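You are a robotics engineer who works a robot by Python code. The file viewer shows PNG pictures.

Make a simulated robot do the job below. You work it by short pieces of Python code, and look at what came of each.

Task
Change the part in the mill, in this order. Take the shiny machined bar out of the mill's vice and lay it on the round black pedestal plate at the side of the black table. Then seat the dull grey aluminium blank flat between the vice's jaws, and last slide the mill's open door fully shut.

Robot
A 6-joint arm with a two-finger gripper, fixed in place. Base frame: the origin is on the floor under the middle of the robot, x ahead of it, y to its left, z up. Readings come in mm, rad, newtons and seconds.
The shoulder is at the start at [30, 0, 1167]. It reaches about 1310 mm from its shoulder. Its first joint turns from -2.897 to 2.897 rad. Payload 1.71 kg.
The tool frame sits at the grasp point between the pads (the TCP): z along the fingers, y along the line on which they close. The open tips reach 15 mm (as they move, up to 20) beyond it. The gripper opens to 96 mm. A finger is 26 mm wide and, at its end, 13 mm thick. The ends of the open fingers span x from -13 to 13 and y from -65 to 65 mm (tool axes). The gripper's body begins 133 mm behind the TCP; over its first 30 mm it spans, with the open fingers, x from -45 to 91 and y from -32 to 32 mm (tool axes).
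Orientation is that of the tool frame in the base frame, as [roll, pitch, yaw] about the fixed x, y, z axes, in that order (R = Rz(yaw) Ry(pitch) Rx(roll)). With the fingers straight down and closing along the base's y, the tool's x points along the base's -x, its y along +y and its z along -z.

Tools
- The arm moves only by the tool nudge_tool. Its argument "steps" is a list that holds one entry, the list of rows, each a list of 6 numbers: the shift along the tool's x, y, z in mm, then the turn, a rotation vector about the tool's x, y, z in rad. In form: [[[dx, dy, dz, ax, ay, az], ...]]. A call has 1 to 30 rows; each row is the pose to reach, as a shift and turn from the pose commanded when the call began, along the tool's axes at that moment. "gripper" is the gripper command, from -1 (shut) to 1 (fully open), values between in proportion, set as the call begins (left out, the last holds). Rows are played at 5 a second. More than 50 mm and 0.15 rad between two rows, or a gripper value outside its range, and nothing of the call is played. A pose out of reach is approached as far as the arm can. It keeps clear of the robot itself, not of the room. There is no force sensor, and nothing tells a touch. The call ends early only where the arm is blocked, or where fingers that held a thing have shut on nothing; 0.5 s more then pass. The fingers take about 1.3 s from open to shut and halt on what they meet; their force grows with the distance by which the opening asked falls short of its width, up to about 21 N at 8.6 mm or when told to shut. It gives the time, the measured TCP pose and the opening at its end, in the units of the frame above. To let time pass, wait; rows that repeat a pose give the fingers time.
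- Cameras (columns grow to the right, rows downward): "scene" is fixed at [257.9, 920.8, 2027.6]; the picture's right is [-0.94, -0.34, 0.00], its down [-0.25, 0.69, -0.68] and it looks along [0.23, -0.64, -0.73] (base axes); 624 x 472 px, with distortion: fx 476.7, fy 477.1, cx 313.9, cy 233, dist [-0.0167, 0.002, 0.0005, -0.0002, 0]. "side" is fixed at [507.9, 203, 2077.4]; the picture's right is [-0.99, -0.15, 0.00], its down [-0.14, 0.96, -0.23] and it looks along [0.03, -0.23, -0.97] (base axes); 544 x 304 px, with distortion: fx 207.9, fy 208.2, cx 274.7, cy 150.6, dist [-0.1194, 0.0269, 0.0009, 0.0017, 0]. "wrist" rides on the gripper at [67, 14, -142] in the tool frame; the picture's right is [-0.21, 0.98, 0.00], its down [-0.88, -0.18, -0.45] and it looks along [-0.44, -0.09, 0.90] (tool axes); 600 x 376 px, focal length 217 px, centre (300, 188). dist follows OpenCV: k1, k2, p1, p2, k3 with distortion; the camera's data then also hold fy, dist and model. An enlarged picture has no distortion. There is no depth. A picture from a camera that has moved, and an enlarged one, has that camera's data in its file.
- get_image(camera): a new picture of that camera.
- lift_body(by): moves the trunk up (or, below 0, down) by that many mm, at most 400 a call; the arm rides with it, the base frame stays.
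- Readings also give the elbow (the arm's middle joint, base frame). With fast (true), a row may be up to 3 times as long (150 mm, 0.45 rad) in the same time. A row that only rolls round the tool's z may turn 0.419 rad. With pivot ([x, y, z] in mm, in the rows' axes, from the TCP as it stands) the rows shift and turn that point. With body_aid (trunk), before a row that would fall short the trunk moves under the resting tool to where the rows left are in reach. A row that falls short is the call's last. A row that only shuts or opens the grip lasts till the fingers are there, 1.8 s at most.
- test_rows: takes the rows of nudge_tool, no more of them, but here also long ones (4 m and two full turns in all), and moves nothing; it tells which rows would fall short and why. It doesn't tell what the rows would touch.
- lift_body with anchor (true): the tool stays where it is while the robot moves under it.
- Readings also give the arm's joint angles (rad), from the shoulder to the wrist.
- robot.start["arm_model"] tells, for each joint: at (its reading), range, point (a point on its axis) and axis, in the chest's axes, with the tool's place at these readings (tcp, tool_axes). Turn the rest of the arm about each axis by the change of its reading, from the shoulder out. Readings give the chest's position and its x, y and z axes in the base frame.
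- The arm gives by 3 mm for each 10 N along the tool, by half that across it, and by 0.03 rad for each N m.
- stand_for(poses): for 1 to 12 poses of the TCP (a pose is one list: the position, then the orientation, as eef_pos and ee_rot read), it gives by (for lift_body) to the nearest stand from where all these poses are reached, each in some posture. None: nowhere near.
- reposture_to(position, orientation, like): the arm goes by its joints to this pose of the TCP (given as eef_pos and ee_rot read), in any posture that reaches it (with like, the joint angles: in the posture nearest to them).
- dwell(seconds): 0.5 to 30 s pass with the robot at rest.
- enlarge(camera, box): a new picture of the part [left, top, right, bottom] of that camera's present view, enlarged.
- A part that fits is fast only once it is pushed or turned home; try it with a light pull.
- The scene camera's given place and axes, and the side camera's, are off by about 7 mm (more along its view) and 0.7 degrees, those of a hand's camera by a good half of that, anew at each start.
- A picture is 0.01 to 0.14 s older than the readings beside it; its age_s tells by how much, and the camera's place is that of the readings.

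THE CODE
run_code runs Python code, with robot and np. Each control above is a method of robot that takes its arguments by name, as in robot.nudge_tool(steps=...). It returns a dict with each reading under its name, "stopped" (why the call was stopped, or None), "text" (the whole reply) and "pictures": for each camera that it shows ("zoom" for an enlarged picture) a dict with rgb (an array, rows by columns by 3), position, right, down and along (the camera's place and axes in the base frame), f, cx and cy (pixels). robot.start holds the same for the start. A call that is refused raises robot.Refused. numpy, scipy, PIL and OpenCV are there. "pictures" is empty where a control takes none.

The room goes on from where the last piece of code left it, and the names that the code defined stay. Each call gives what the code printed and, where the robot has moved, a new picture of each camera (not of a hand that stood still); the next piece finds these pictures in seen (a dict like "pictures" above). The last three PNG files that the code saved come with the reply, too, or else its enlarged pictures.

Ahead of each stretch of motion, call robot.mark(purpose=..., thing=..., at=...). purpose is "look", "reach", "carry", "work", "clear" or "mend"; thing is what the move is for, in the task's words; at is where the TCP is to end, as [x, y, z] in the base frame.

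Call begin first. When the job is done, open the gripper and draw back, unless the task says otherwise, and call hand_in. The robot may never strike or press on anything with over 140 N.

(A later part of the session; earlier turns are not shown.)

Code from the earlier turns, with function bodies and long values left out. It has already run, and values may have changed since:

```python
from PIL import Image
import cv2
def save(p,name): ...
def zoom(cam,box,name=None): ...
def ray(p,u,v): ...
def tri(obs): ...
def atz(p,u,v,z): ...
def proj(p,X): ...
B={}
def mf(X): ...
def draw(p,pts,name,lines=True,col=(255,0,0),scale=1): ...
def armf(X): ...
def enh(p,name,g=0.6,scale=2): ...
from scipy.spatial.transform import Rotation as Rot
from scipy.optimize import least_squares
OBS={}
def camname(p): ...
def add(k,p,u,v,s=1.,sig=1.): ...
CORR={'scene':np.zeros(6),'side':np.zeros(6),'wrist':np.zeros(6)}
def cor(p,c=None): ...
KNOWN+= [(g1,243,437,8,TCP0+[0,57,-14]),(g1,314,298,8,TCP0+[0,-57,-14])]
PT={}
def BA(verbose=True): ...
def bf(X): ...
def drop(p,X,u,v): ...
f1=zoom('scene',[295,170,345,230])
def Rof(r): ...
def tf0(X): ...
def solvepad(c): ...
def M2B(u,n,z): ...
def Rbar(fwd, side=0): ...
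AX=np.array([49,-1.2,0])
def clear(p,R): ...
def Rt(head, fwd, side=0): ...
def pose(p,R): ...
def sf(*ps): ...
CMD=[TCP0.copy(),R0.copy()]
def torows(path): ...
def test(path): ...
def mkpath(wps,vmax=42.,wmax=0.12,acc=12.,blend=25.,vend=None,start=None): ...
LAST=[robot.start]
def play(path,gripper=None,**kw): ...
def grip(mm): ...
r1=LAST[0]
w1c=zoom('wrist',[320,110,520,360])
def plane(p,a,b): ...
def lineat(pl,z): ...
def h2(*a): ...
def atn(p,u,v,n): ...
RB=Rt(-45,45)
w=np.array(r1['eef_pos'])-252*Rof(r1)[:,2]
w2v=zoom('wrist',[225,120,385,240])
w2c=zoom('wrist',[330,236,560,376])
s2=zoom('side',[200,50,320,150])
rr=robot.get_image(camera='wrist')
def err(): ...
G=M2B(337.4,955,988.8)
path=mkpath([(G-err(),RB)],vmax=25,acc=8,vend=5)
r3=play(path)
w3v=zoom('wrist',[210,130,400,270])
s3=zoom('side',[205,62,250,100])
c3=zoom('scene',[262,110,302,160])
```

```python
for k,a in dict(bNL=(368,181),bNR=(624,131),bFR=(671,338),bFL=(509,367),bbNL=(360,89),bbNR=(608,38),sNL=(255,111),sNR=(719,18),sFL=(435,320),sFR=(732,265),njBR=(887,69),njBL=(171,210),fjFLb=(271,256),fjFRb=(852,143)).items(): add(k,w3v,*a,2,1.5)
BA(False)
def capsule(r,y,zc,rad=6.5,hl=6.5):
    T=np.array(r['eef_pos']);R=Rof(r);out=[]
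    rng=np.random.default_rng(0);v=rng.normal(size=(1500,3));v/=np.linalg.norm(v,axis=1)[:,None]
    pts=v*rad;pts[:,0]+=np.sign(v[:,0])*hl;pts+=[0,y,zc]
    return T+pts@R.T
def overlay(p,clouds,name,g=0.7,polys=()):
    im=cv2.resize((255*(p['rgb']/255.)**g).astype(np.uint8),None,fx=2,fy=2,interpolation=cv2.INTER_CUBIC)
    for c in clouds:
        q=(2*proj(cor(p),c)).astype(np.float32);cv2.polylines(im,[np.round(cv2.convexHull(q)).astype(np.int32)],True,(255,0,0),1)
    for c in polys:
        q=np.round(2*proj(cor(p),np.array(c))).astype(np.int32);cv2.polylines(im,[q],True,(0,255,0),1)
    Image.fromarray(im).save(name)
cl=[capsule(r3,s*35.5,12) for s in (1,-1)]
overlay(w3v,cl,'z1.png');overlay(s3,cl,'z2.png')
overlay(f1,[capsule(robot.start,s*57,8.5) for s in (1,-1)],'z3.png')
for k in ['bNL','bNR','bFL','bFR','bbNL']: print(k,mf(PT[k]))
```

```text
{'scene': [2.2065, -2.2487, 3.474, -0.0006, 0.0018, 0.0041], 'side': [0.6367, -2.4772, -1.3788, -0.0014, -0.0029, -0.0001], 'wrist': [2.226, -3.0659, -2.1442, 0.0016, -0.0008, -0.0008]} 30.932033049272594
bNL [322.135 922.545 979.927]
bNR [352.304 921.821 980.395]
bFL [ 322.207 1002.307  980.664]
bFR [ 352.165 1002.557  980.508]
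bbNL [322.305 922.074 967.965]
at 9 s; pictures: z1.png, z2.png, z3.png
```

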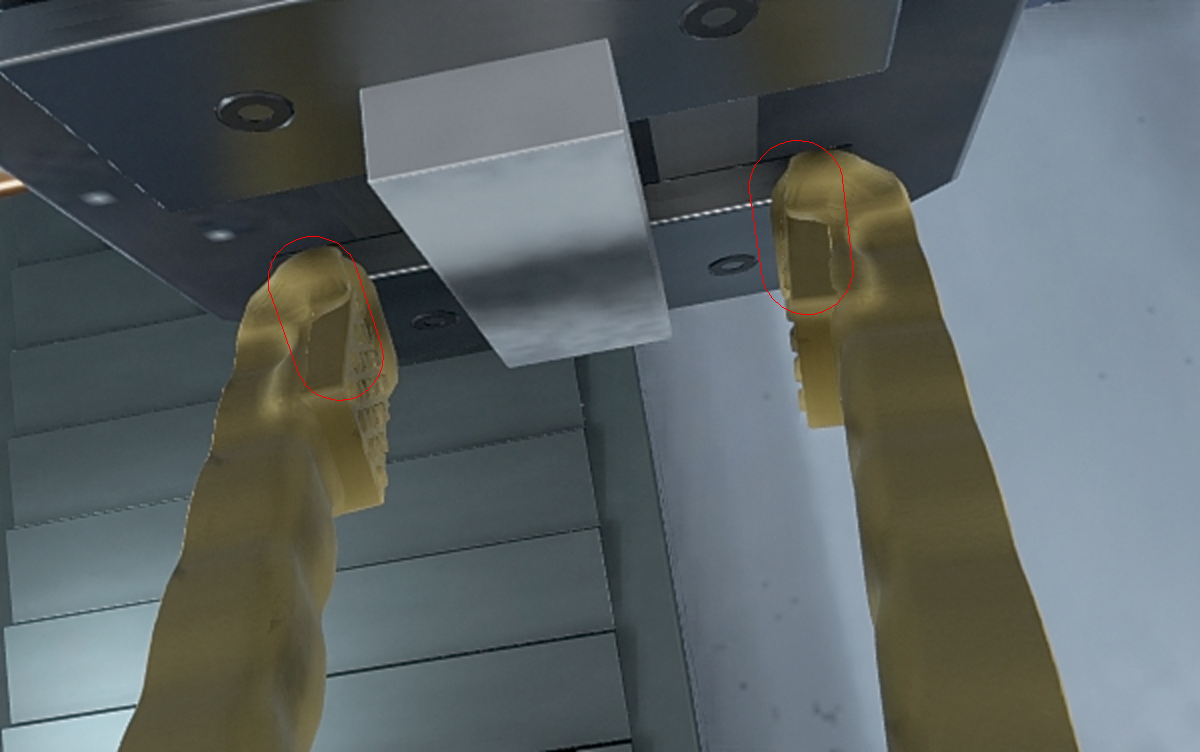

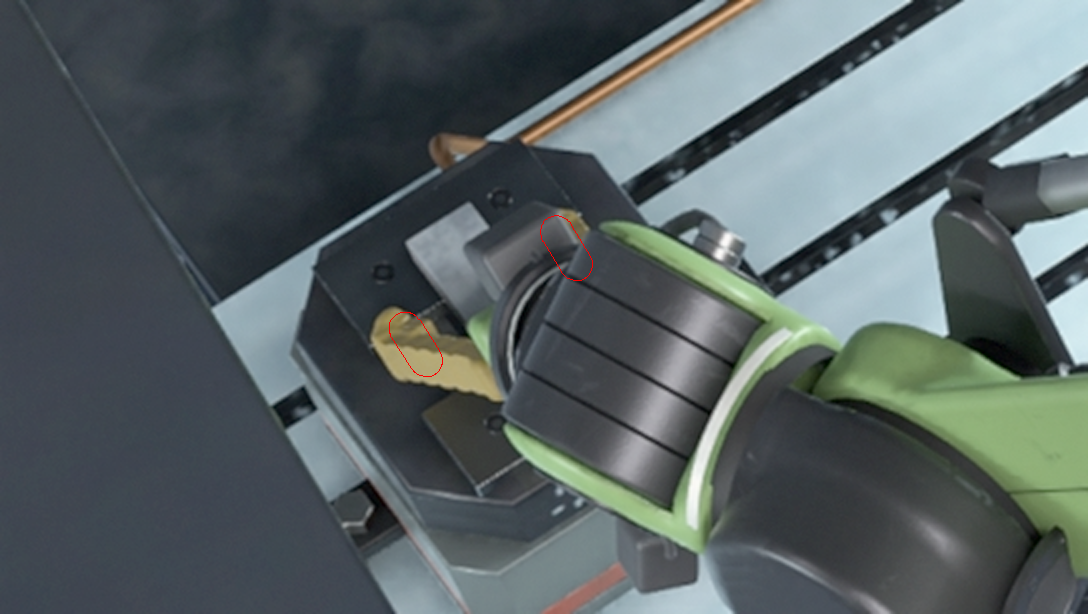

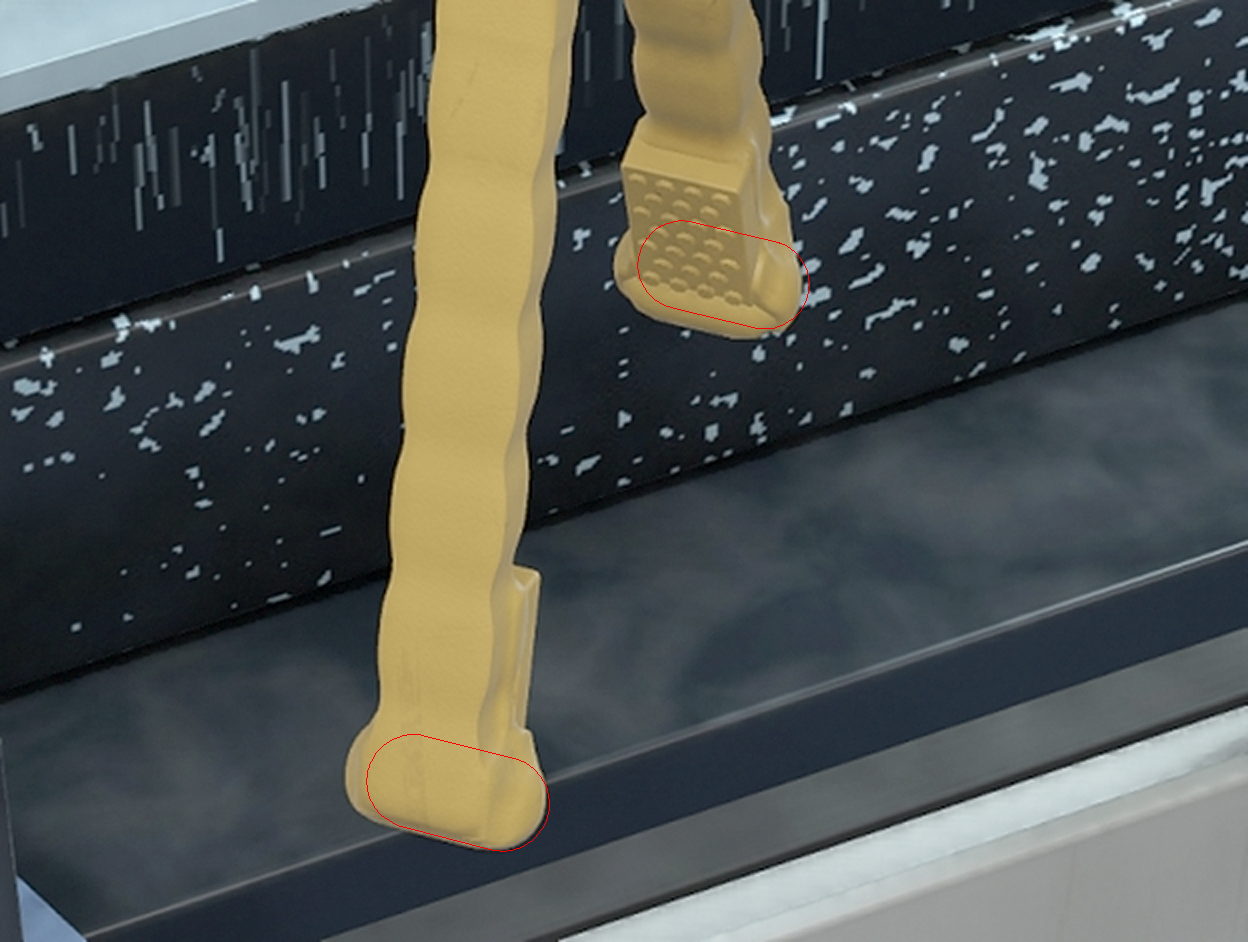

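```python
p=CMD[0]+M2B(-2,1,-2)
r4=play([(p,RB)]*4,gripper=-1)
w4v=zoom('wrist',[210,130,400,270]);enh(w4v,'z1.png',0.7)
s4=zoom('side',[205,62,250,100]);enh(s4,'z2.png',0.7)
for k in ['bNL','bNR','bFL','bFR','bbNL','bbNR','sNL','sNR']: print(k,2*proj(cor(w4v),PT[k]))
```

```text
clock: 9.4
eef_pos: [914.0, -438.1, 987.8]
ee_rot: [3.139, 0.785, 2.35]
finger_gap: 29.9
joint angles: [0.4, 0.841, 0.0, 2.342, -0.358, 0.841, 0.531]
elbow: [372.3, -145.4, 1499.4]
joints allow a turn about the tool's z of: [2.443, -3.491]
trunk travel left (down, up): [-334.0, 56.0]
chest position: [19.2, -1.3, 1167.5]
chest axes: [[0.9999, 0.0001, -0.0158], [-0.0001, 1.0, 0.0], [0.0158, 0.0, 0.9999]]
stopped None err [-2.208 -0.726  2.603] [0.002 0.    0.004] mf [336.512 956.079 987.8  ]
bNL [379.834 199.829]
bNR [641.55  147.322]
bFL [516.954 381.956]
bFR [683.426 350.373]
bbNL [370.378 105.257]
bbNR [623.602  52.611]
sNL [263.296 128.835]
sNR [735.863  29.341]
at 9 s; pictures: scene, wrist, side, z1.png, z2.png
```

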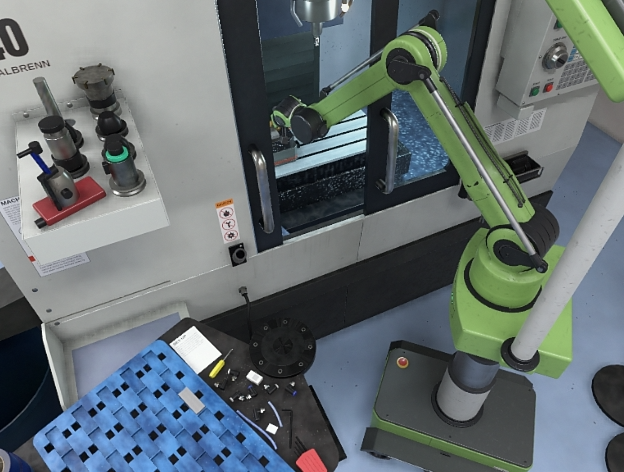

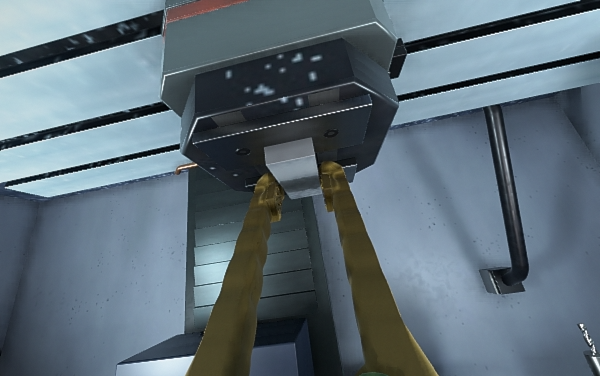

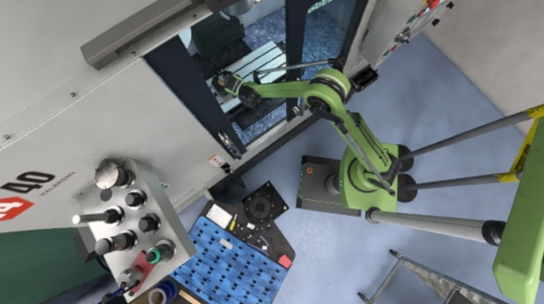

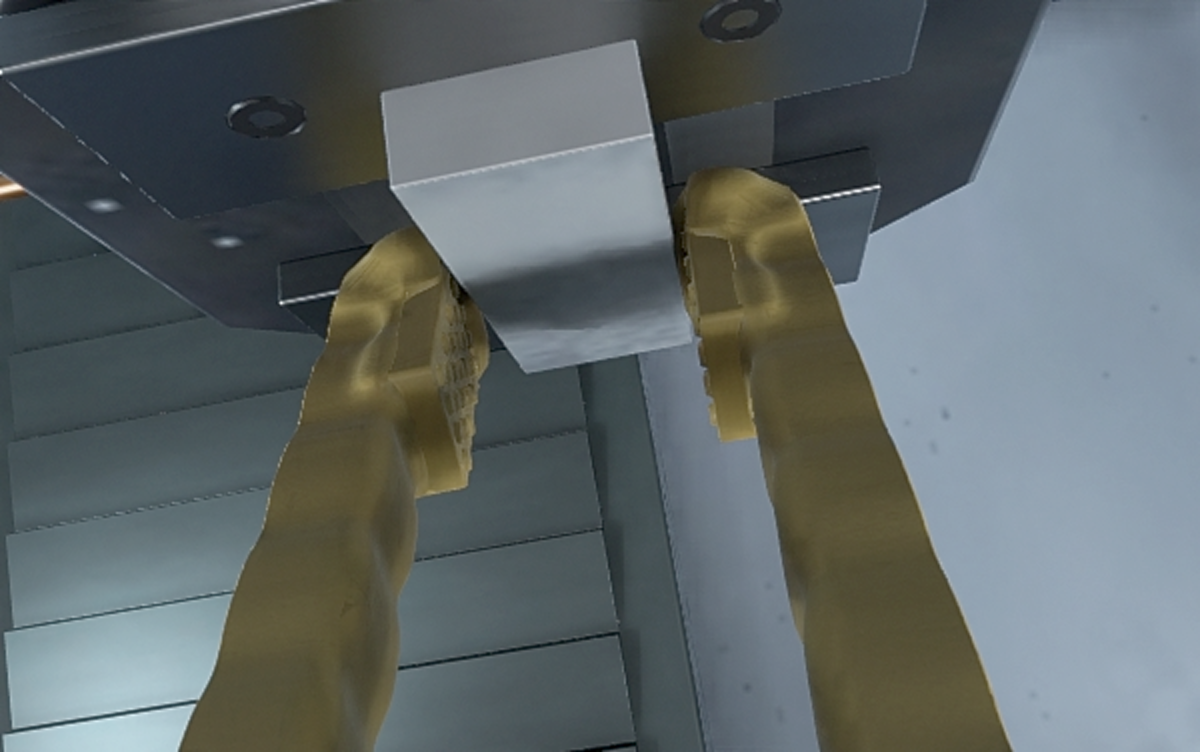

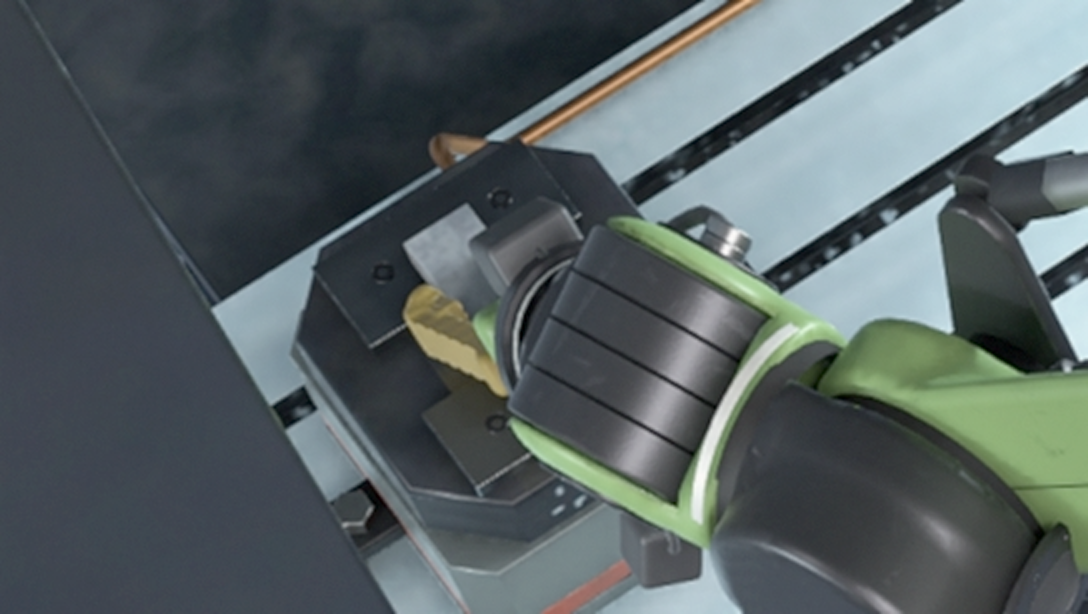

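```python
robot.mark(purpose='carry',thing='shiny machined bar',at=[593.,272.,770.])
path=mkpath([(CMD[0]+M2B(0,0,25),RB),(CMD[0]+M2B(0,-25,60),RB)],vmax=25,acc=6,blend=10)
r5=play(path)
w5v=zoom('wrist',[210,130,400,270]);enh(w5v,'z1.png',0.7)
w5b=zoom('wrist',[210,60,400,200]);enh(w5b,'z2.png',0.6)
```

```text
clock: 11.2
eef_pos: [894.4, -420.4, 1047.9]
ee_rot: [3.139, 0.785, 2.35]
finger_gap: 29.9
joint angles: [0.389, 0.724, 0.0, 2.286, -0.367, 0.846, 0.545]
elbow: [336.7, -128.6, 1542.0]
joints allow a turn about the tool's z of: [2.443, -3.491]
trunk travel left (down, up): [-334.0, 56.0]
chest position: [19.1, -1.2, 1167.5]
chest axes: [[0.9999, 0.0001, -0.0157], [-0.0001, 1.0, -0.0001], [0.0157, 0.0001, 0.9999]]
stopped None err [-4.131 -0.704  2.703] [0.002 0.    0.004] mf [ 335.169  929.704 1047.9  ]
at 11 s; pictures: scene, wrist, side, z1.png, z2.png
```

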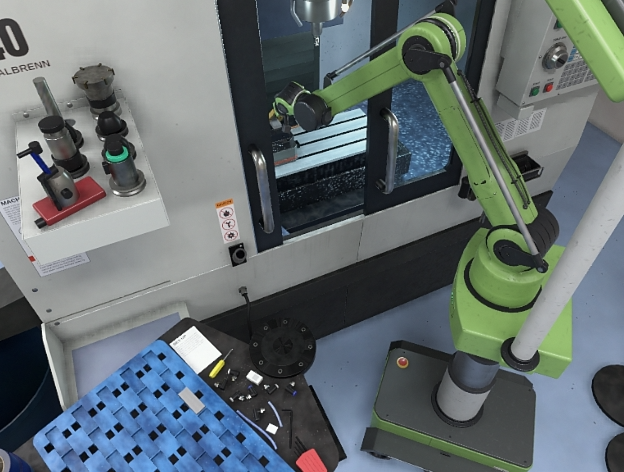

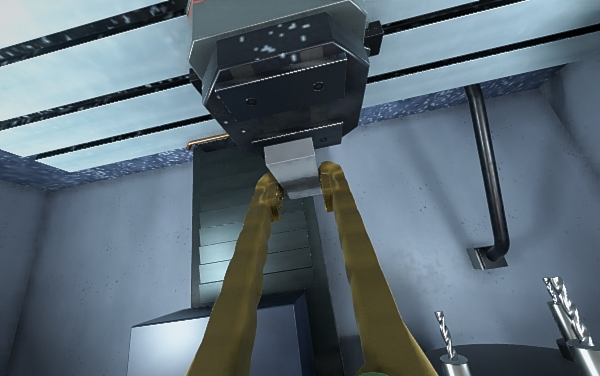

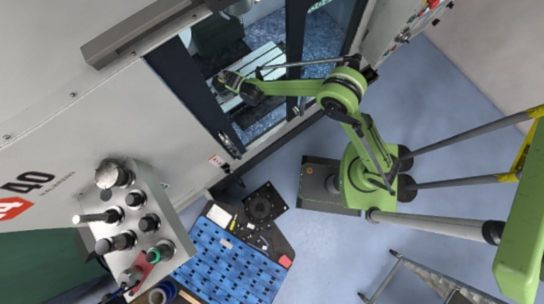

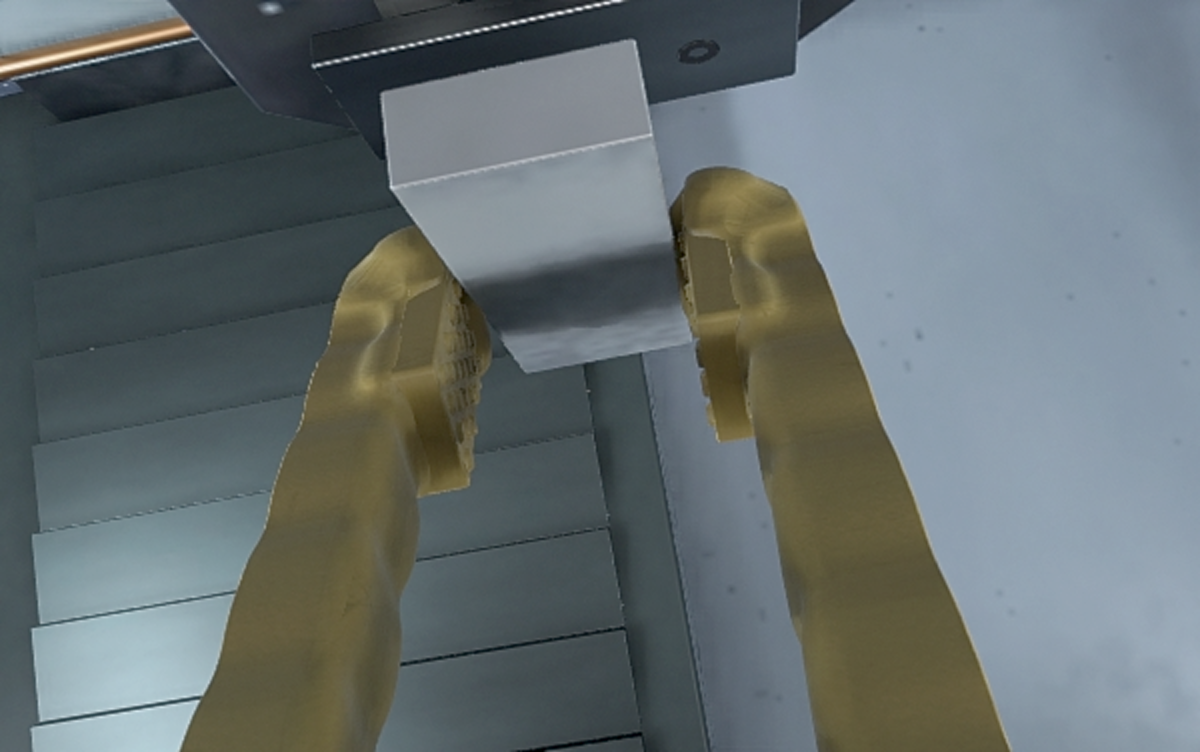

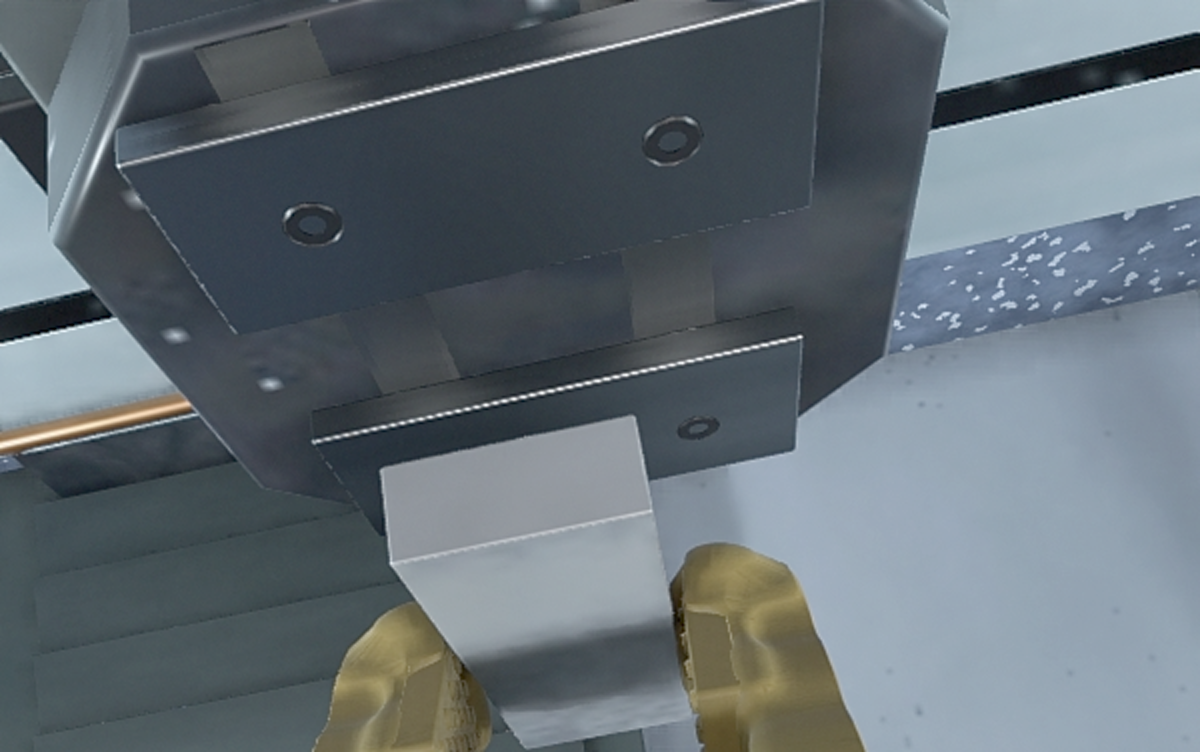

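```python
w5c=zoom('wrist',[400,236,600,376])
for k,a in dict(sNL=(312,224),sNR=(672,140),sFR=(698,428),njFL=(117,165),njBL=(239,334),njBR=(811,205),njFLb=(117,128),fjFL=(313,442),fjFR=(802,336),fjBR=(795,448),fjFLb=(312,410),fjFRb=(794,307)).items(): add(k,w5b,*a,2,1.5)
RP=Rt(-80,45);fP=np.array([np.cos(np.radians(-80)),np.sin(np.radians(-80)),0])
pedc=np.mean([PT['ped%d'%i] for i in range(8)],0);print(pedc,PT['pedc'])
GP=pedc-6*fP+[0,0,20.5]
path=mkpath([(M2B(342,480,1060),RB),(M2B(500,290,960),Rt(-62,45)),(GP+[0,0,90],RP),(GP+[0,0,50],RP)],vmax=45,blend=30)
print(len(path));t=test(path);print(t['text']);print(test([path[10],path[16],path[-1],(GP-[0,0,8],RP)])['text'])
for p,R in path: print(np.round(mf(p)),clear(p,R))
enh(w5c,'z1.png')
```

```text
[594.589 265.713 749.014] [594.242 266.449 750.201]
25
every row is in reach
every row is in reach
[ 339.  926. 1045.] (np.float64(60.5), 774, array([ 339.,  747., 1224.]))
[ 339.  908. 1046.] (np.float64(66.1), 758, array([ 339.,  730., 1224.]))
[ 339.  879. 1047.] (np.float64(75.5), 732, array([ 339.,  701., 1225.]))
[ 339.  839. 1048.] (np.float64(89.7), 696, array([ 339.,  661., 1226.]))
[ 340.  796. 1050.] (np.float64(106.8), 658, array([ 340.,  618., 1228.]))
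[ 340.  753. 1051.] (np.float64(125.8), 620, array([ 340.,  575., 1229.]))
[ 340.  710. 1052.] (np.float64(146.9), 583, array([ 340.,  531., 1231.]))
[ 341.  666. 1054.] (np.float64(170.5), 547, array([ 341.,  488., 1232.]))
[ 341.  623. 1055.] (np.float64(196.8), 512, array([ 341.,  445., 1234.]))
[ 341.  580. 1057.] (np.float64(226.2), 478, array([ 341.,  402., 1235.]))
[ 342.  537. 1058.] (np.float64(258.9), 446, array([ 342.,  358., 1236.]))
[ 346.  495. 1057.] (np.float64(296.7), 421, array([ 347.,  317., 1235.]))
[ 361.  459. 1048.] (np.float64(341.6), 415, array([ 368.,  281., 1226.]))
[ 386.  428. 1032.] (np.float64(385.0), 425, array([ 400.,  250., 1211.]))
[ 411.  397. 1016.] (np.float64(421.1), 441, array([ 434.,  220., 1194.]))
[ 437.  366. 1000.] (np.float64(449.9), 461, array([ 468.,  191., 1178.]))
[463. 335. 984.] (np.float64(472.1), 485, array([ 503.,  162., 1162.]))
[489. 306. 966.] (np.float64(488.4), 513, array([ 538.,  134., 1145.]))
[516. 282. 945.] (np.float64(498.4), 549, array([ 577.,  115., 1123.]))
[546. 265. 919.] (np.float64(504.0), 589, array([ 619.,  102., 1097.]))
[575. 248. 892.] (np.float64(507.8), 631, array([ 662.,   92., 1070.]))
[598. 235. 865.] (np.float64(510.0), 663, array([ 695.,   85., 1043.]))
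[608. 230. 842.] (np.float64(510.8), 676, array([ 709.,   83., 1020.]))
[611. 228. 826.] (np.float64(511.1), 681, array([ 713.,   82., 1004.]))
[612. 228. 820.] (np.float64(511.1), 682, array([714.,  82., 998.]))
at 11 s; pictures: scene, wrist, side, z1.png
```

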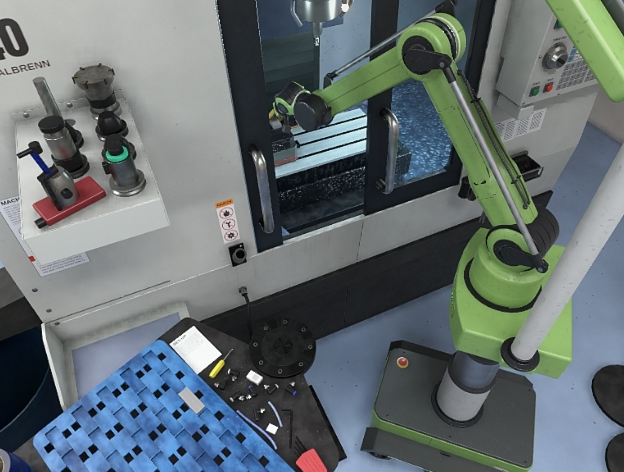

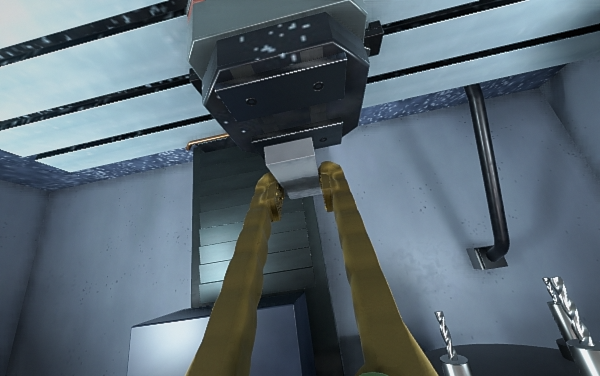

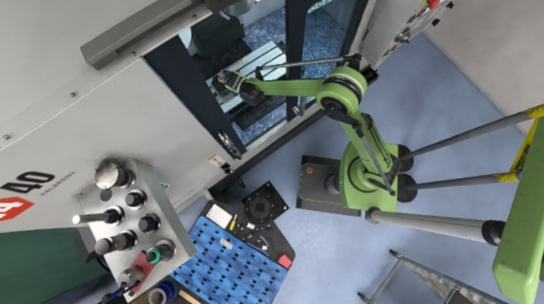

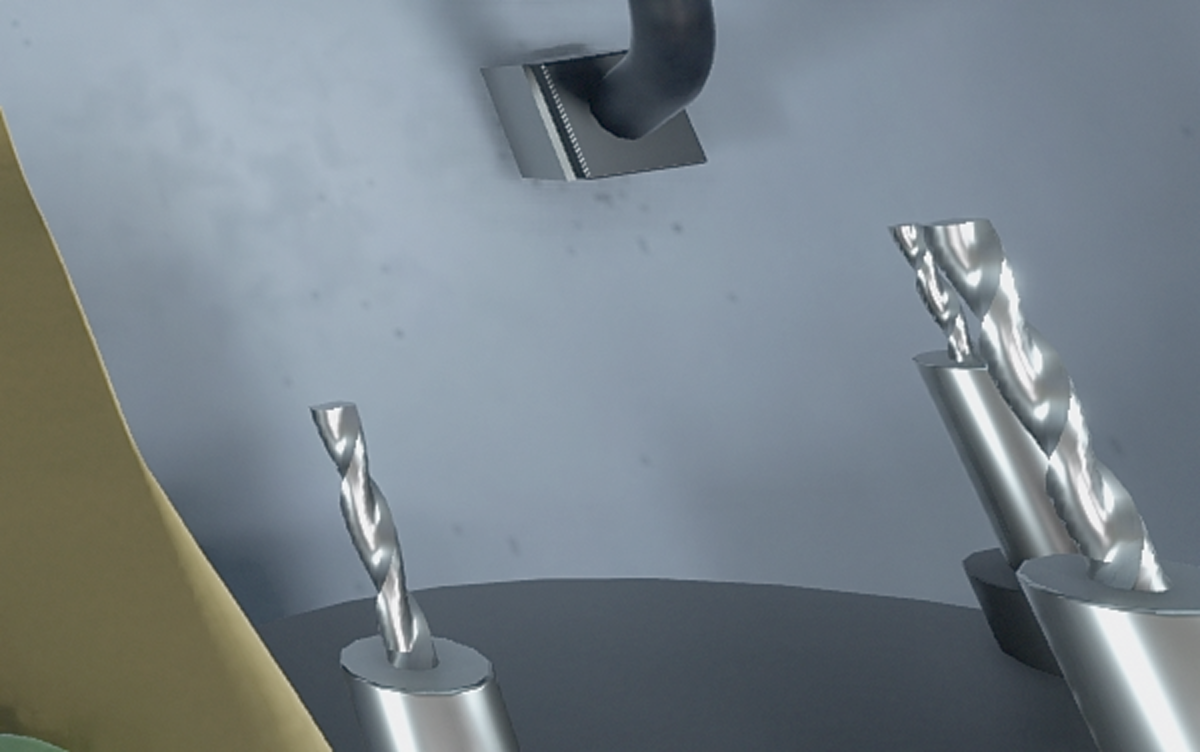

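```python
robot.mark(purpose='carry',thing='shiny machined bar',at=[float(x) for x in GP])
r6=play(path)
W6=robot.get_image(camera='wrist')['pictures']['wrist']
w6=zoom('wrist',[120,10,470,230]);enh(w6,'z1.png',0.6)
c6=zoom('scene',[235,295,330,385]);enh(c6,'z2.png',0.7)
s6=zoom('side',[230,175,300,235]);enh(s6,'z3.png',0.7)
for i in range(8): print(i,2*proj(cor(w6),PT['ped%d'%i]))
print(2*proj(cor(w6),PT['pedc']))
```

```text
clock: 16.6
eef_pos: [593.1, 271.0, 819.8]
ee_rot: [-3.136, 0.79, 1.745]
finger_gap: 29.9
joint angles: [-0.712, 0.995, 0.0, 2.777, -0.717, 1.939, 1.979]
elbow: [348.3, 275.2, 1436.7]
joints allow a turn about the tool's z of: [1.047, -4.887]
trunk travel left (down, up): [-334.0, 56.0]
chest position: [19.2, -1.0, 1167.5]
chest axes: [[0.9999, -0.0001, -0.0158], [0.0001, 1.0, -0.0002], [0.0158, 0.0002, 0.9999]]
stopped None err [-0.447 -0.622  0.286] [ 0.006 -0.005  0.   ] mf [611.011 227.759 819.8  ]
0 [653.493 488.427]
1 [473.253 502.431]
2 [298.244 442.688]
3 [207.422 261.726]
4 [406.451  23.947]
5 [801.347  32.342]
6 [918.275 245.184]
7 [818.567 408.415]
[578.719 353.374]
at 17 s; pictures: scene, wrist, side, z1.png, z2.png, z3.png
```

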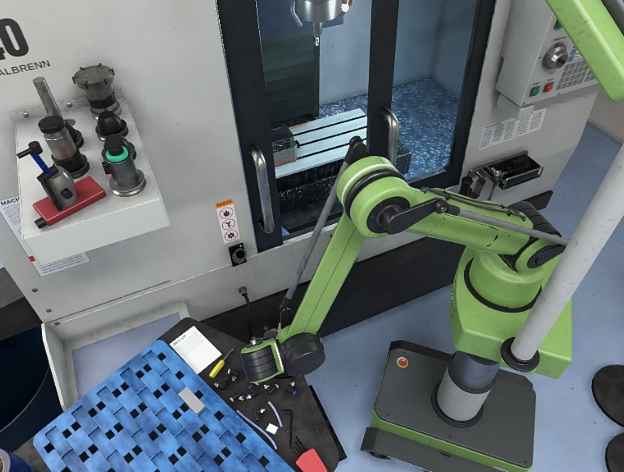

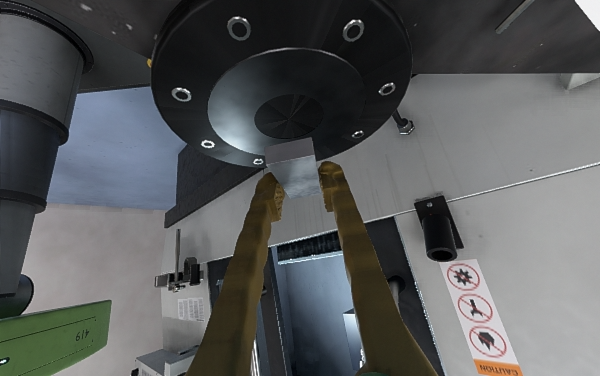

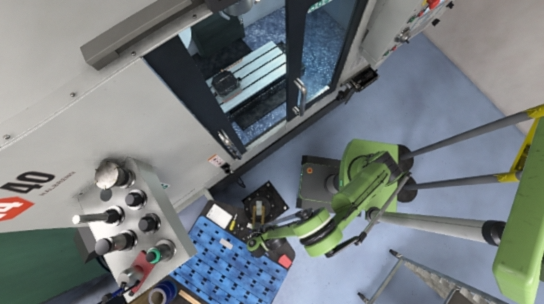

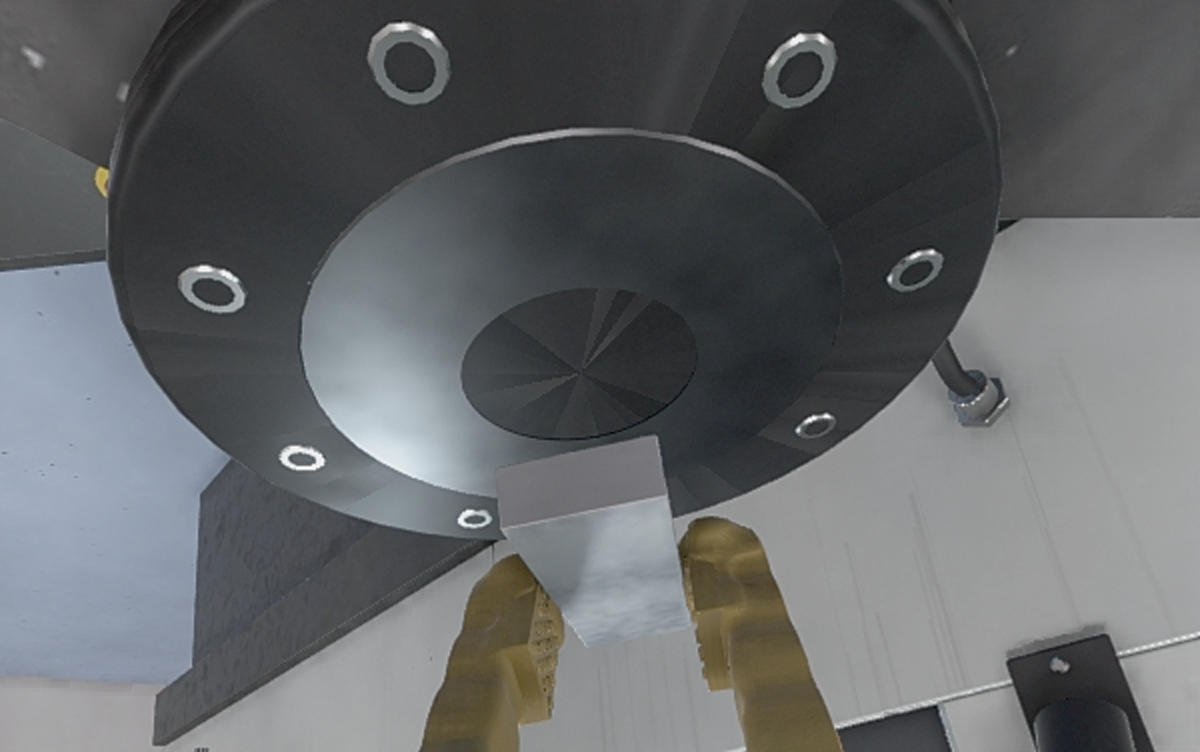

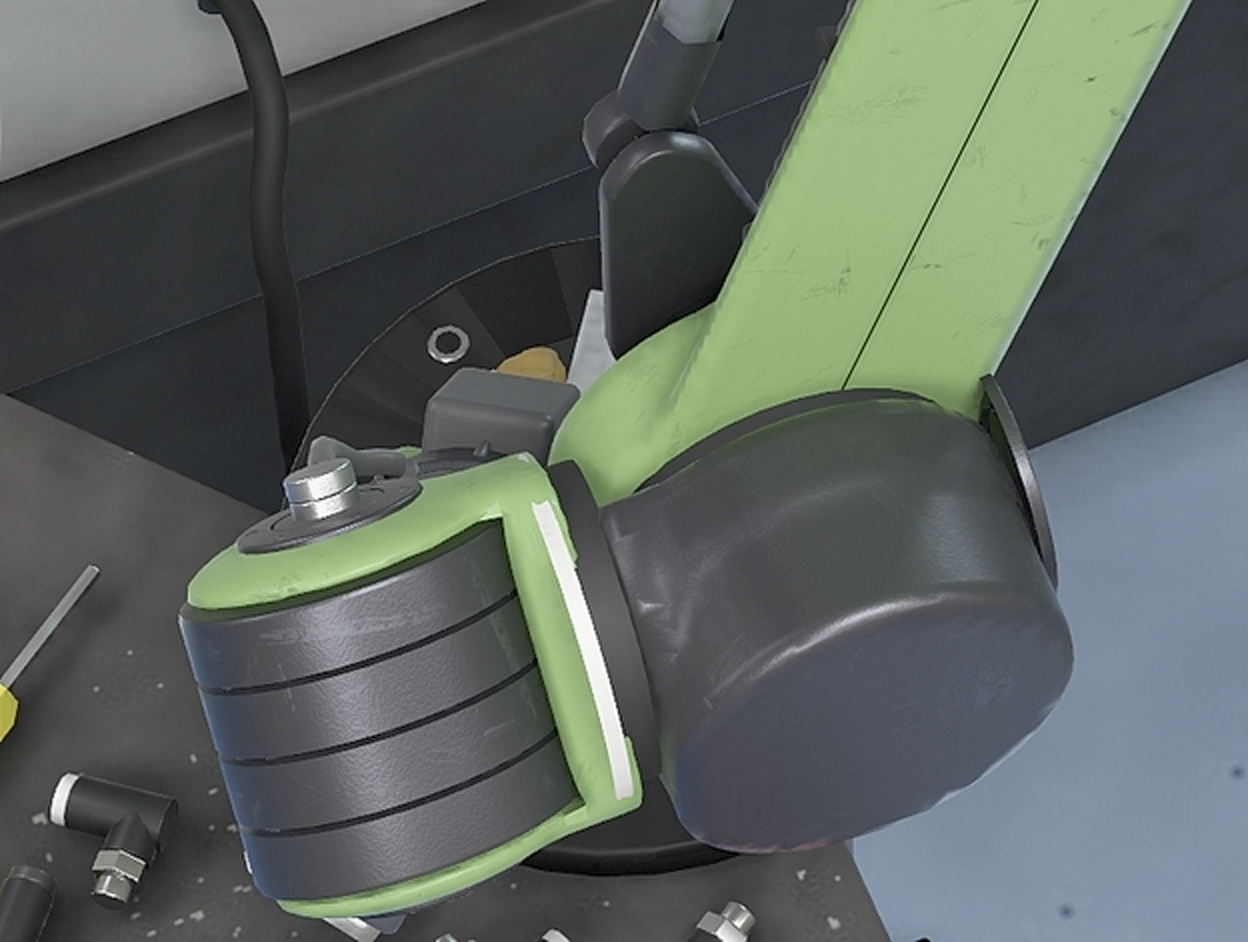

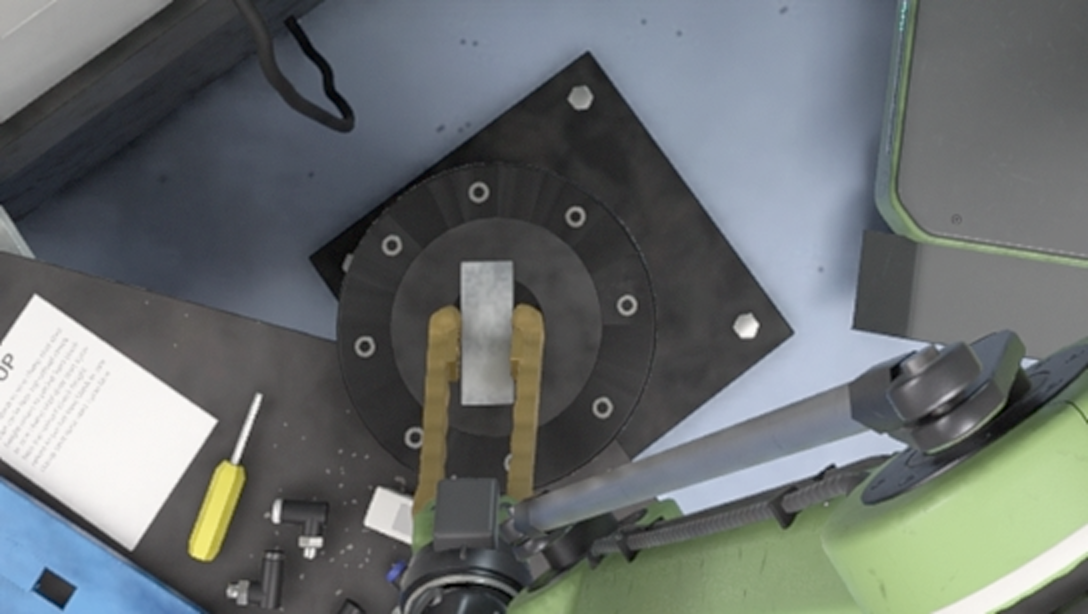

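```python
for i,a in {1:(474,519),2:(302,458),3:(212,289),4:(409,63),5:(799,70),6:(915,270),7:(815,425)}.items(): add('ped%d'%i,w6,*a,2,.7)
add('pedc',w6,581,371,2,.7)
for i,a in {0:(479,191),1:(575,216),2:(627,305),3:(602,407),5:(414,437),6:(365,346),7:(392,244)}.items(): add('ped%d'%i,s6,*a,2,.7)
VN={}
def vkey(p): return tuple(np.round(p['position'],1))
TCPcam=np.array([[-0.21,0.98,0.],[-0.88,-0.18,-0.45],[-0.44,-0.09,0.90]])@np.array([-67,-14,142.])
def cor(p,c=None,vn=None):
    nm=camname(p)
    if c is None: c=CORR[nm]
    M=np.stack([p['right'],p['down'],p['along']],1);pos=np.array(p['position'],float)
    if nm=='wrist':
        if vn is None: vn=VN.get(vkey(p),np.zeros(6))
        T=pos+M@TCPcam;Rn=Rot.from_rotvec(vn[3:]).as_matrix()
        pos=T+vn[:3]+Rn@(pos-T);M=Rn@M
    M2=M@Rot.from_rotvec(c[3:]).as_matrix()
    q={k:v for k,v in p.items()};q['position']=pos+M@c[:3];q['right'],q['down'],q['along']=M2.T
    return q
from scipy.sparse import lil_matrix
EXTRA=[]
def BA(show=()):
    keys=[k for k in OBS if len(OBS[k])>=2];ki={k:i for i,k in enumerate(keys)}
    X0=[tri([(cor(p),u,v) for p,u,v,s in OBS[k]])[0] for k in keys]
    names=['scene','side','wrist']
    sg=np.array([4,4,7,.007,.007,.007]*2+[2.3,2.3,4,.004,.004,.004])
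    pics={}
    for k in keys:
        for p,u,v,s in OBS[k]: pics.setdefault(id(p),[p,[],[],[]]);e=pics[id(p)];e[1].append(ki[k]);e[2].append((u,v));e[3].append(s)
    views=sorted({vkey(e[0]) for e in pics.values() if camname(e[0])=='wrist'});nv=len(views);o=18+6*nv
    sv=np.array([.6,.6,.6,.003,.003,.003]*nv)
    def res(x):
        X=x[o:].reshape(-1,3);r=[]
        def cc(p):
            i=names.index(camname(p));vn=None
            if i==2 and vkey(p) in views: j=views.index(vkey(p));vn=x[18+6*j:24+6*j]
            return cor(p,x[6*i:6*i+6],vn)
        for p,idx,uv,s in pics.values(): r.append(((proj(cc(p),X[idx])-np.array(uv))/np.array(s)[:,None]).ravel()*1.6)
        for p,u,v,s,Xi in KNOWN: r.append((proj(cc(p),Xi)-[u,v])/s)
        for f in EXTRA: r.append(np.atleast_1d(f(cc,lambda k:X[ki[k]],x[12:18])))
        r.append(x[:18]/sg);r.append(x[18:o]/sv)
        return np.concatenate(r)
    x0=np.concatenate([CORR[n] for n in names]+[VN.get(v,np.zeros(6)) for v in views]+X0)
    s=least_squares(res,x0,x_scale='jac',loss='soft_l1',f_scale=2.5,max_nfev=25)
    for i,n in enumerate(names): CORR[n]=s.x[6*i:6*i+6]
    for j,v in enumerate(views): VN[v]=s.x[18+6*j:24+6*j];print(v,np.round(VN[v],4))
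    sd=np.sqrt(np.diag(np.linalg.pinv(s.jac.T@s.jac)))
    for j,(k,Xi) in enumerate(zip(keys,s.x[o:].reshape(-1,3))):
        PT[k]=Xi
        if k in show: print(k,np.round(Xi,1),np.round(mf(Xi),1),np.round(sd[o+3*j:o+3+3*j],1),[round(float(np.linalg.norm(proj(cor(p),Xi)-[u,v])),1) for p,u,v,_ in OBS[k]])
    print({n:np.round(c,4).tolist() for n,c in CORR.items()},s.cost,sd[12:18])
# level surfaces
def lev(ks,sig):
    def f(cc,X,cw):
        z=np.array([X(k)[2] for k in ks]);return (z-z.mean())/sig
    return f
EXTRA+=[lev(['ped%d'%i for i in range(8)],.3),lev(['sNL','sNR','sFL','sFR'],.3),lev(list(B),.3)]
BA(['ped%d'%i for i in range(8)]+['pedc','bNL','bFR','bbNL','sNL','sFR','fjFL','fjFLb','njBL','+x+y','slotA1'])
```

```text
(np.float64(447.1), np.float64(196.8), np.float64(1439.4)) [-0.053  0.253 -0.054 -0.001  0.    -0.001]
(np.float64(543.7), np.float64(-43.1), np.float64(1161.4)) [ 0.399 -0.777 -0.04  -0.    -0.001  0.001]
(np.float64(581.0), np.float64(418.9), np.float64(874.2)) [ 0.086  0.44  -0.356  0.001 -0.001  0.001]
(np.float64(779.4), np.float64(-287.8), np.float64(1094.8)) [ 0.542 -0.121 -0.18   0.     0.    -0.   ]
(np.float64(801.4), np.float64(-305.6), np.float64(1100.6)) [-0.491 -0.758  0.294 -0.001  0.002 -0.001]
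(np.float64(820.0), np.float64(-321.2), np.float64(1043.3)) [-0.462  1.367  0.294 -0.001  0.     0.001]
bNL [ 878.9 -425.2  979.6] [320.9 922.2 979.6] [1.  1.4 1.9] [0.5, 0.6, 0.7, 0.3, 0.3, 0.1]
bbNL [ 878.7 -424.7  967.6] [321.  921.7 967.6] [1.  1.5 1.9] [0.3, 0.6, 0.3, 0.4, 0.2, 0.0]
sNL [ 869.7 -434.5  967.4] [307.7 922.2 967.4] [1.  1.4 1.9] [0.4, 0.5, 0.6, 0.2, 0.1, 0.2, 0.4]
njBL [ 869.3 -464.   967.4] [286.6 942.8 967.4] [1.  1.6 1.9] [2.3, 0.9, 1.1, 0.5, 0.7, 0.9]
fjFL [ 895.9 -491.5  966.6] [286.  981.  966.6] [1.1 1.6 1.9] [0.1, 0.3, 0.4, 0.3, 0.3, 0.3]
bFR [ 956.7 -460.4  980. ] [ 351. 1002.  980.] [1.1 1.5 1.9] [0.7, 0.2, 0.1, 0.7, 0.7]
sFR [ 968.  -453.3  967.4] [ 363.9 1005.1  967.4] [1.1 1.5 1.9] [0.8, 0.5, 0.3, 0.1, 0.3, 0.4]
+x+y [801.3 507.4 764.8] [925.4 207.8 764.8] [1.1 1.3 2.2] [0.5, 0.5, 1.6]
ped0 [616.6 184.9 752.7] [566.7 305.2 752.7] [1.1 1.3 2. ] [0.3, 0.3, 0.1]
ped1 [553.9 190.7 752.9] [526.5 256.8 752.9] [1.1 1.3 2. ] [0.3, 1.0, 0.2, 0.4]
ped2 [514.  239.1 752.9] [532.5 194.3 752.9] [1.1 1.3 2. ] [0.6, 0.8, 0.1, 0.2]
ped3 [519.7 301.7 752.7] [580.8 154.1 752.7] [1.2 1.3 2. ] [0.1, 0.6, 0.3, 0.1, 0.2]
ped4 [568.3 342.  752.8] [643.7 160.  752.8] [1.1 1.3 2. ] [0.3, 0.5, 0.5, 0.1]
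ped5 [630.8 336.2 752.7] [683.8 208.3 752.7] [1.1 1.3 2. ] [0.4, 0.4, 0.2, 0.1, 0.3]
ped6 [670.8 287.9 752.8] [677.9 270.7 752.8] [1.1 1.2 2. ] [0.4, 0.8, 0.1, 0.1, 0.2]
ped7 [664.9 225.4 752.6] [629.5 310.8 752.6] [1.1 1.3 2. ] [1.0, 0.8, 0.8, 0.4, 0.4]
pedc [592.6 263.9 752.7] [605.6 232.4 752.7] [1.1 1.3 2. ] [0.5, 1.0, 0.3]
slotA1 [757.1 473.8 760.7] [870.4 200.3 760.7] [1.1 1.3 2.1] [0.6, 0.5, 0.5]
fjFLb [ 895.6 -490.4  960.1] [286.5 980.  960.1] [1.2 1.7 1.9] [0.6, 0.6, 0.4, 0.5, 0.5]
{'scene': [3.0884, -4.0638, 10.502, -0.0007, 0.0023, 0.0019], 'side': [1.0313, -1.7879, 1.2283, 0.0002, -0.0019, -0.0017], 'wrist': [0.3358, -2.9164, -1.5282, 0.0032, 0.0001, -0.0021]} 73.88322864919368 [1.242 1.414 1.407 0.002 0.002 0.002]
at 17 s; pictures: none, as the robot has not moved
```

```python
GP=np.array([592.5,263.7,0])-6*fP+[0,0,774.0]
robot.mark(purpose='carry',thing='shiny machined bar',at=[float(x) for x in GP])
r7=play(mkpath([(GP-err(),RP)],vmax=20,acc=8,vend=3))
w7=zoom('wrist',[210,130,400,270]);enh(w7,'z1.png',0.6)
w7b=zoom('wrist',[120,60,470,280]);enh(w7b,'z2.png',0.6)
for i in range(8): print(i,2*proj(cor(w7b),PT['ped%d'%i]))
```

```text
clock: 18.2
eef_pos: [591.8, 269.8, 774.7]
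ee_rot: [-3.136, 0.79, 1.746]
finger_gap: 29.9
joint angles: [-0.71, 1.084, 0.0, 2.829, -0.717, 1.937, 1.977]
elbow: [364.7, 289.3, 1396.3]
joints allow a turn about the tool's z of: [1.047, -4.887]
trunk travel left (down, up): [-334.0, 56.0]
chest position: [19.3, -1.0, 1167.5]
chest axes: [[0.9999, -0.0001, -0.0159], [0.0001, 1.0, -0.0002], [0.0159, 0.0002, 0.9999]]
stopped None err [-0.105 -0.431  0.986] [ 0.005 -0.005 -0.   ] mf [609.243 227.688 774.7  ]
0 [677.3   454.614]
1 [487.414 474.27 ]
2 [304.246 440.583]
3 [204.548 319.362]
4 [431.868 127.981]
5 [878.62  114.715]
6 [981.688 268.48 ]
7 [856.656 389.198]
at 18 s; pictures: scene, wrist, side, z1.png, z2.png
```

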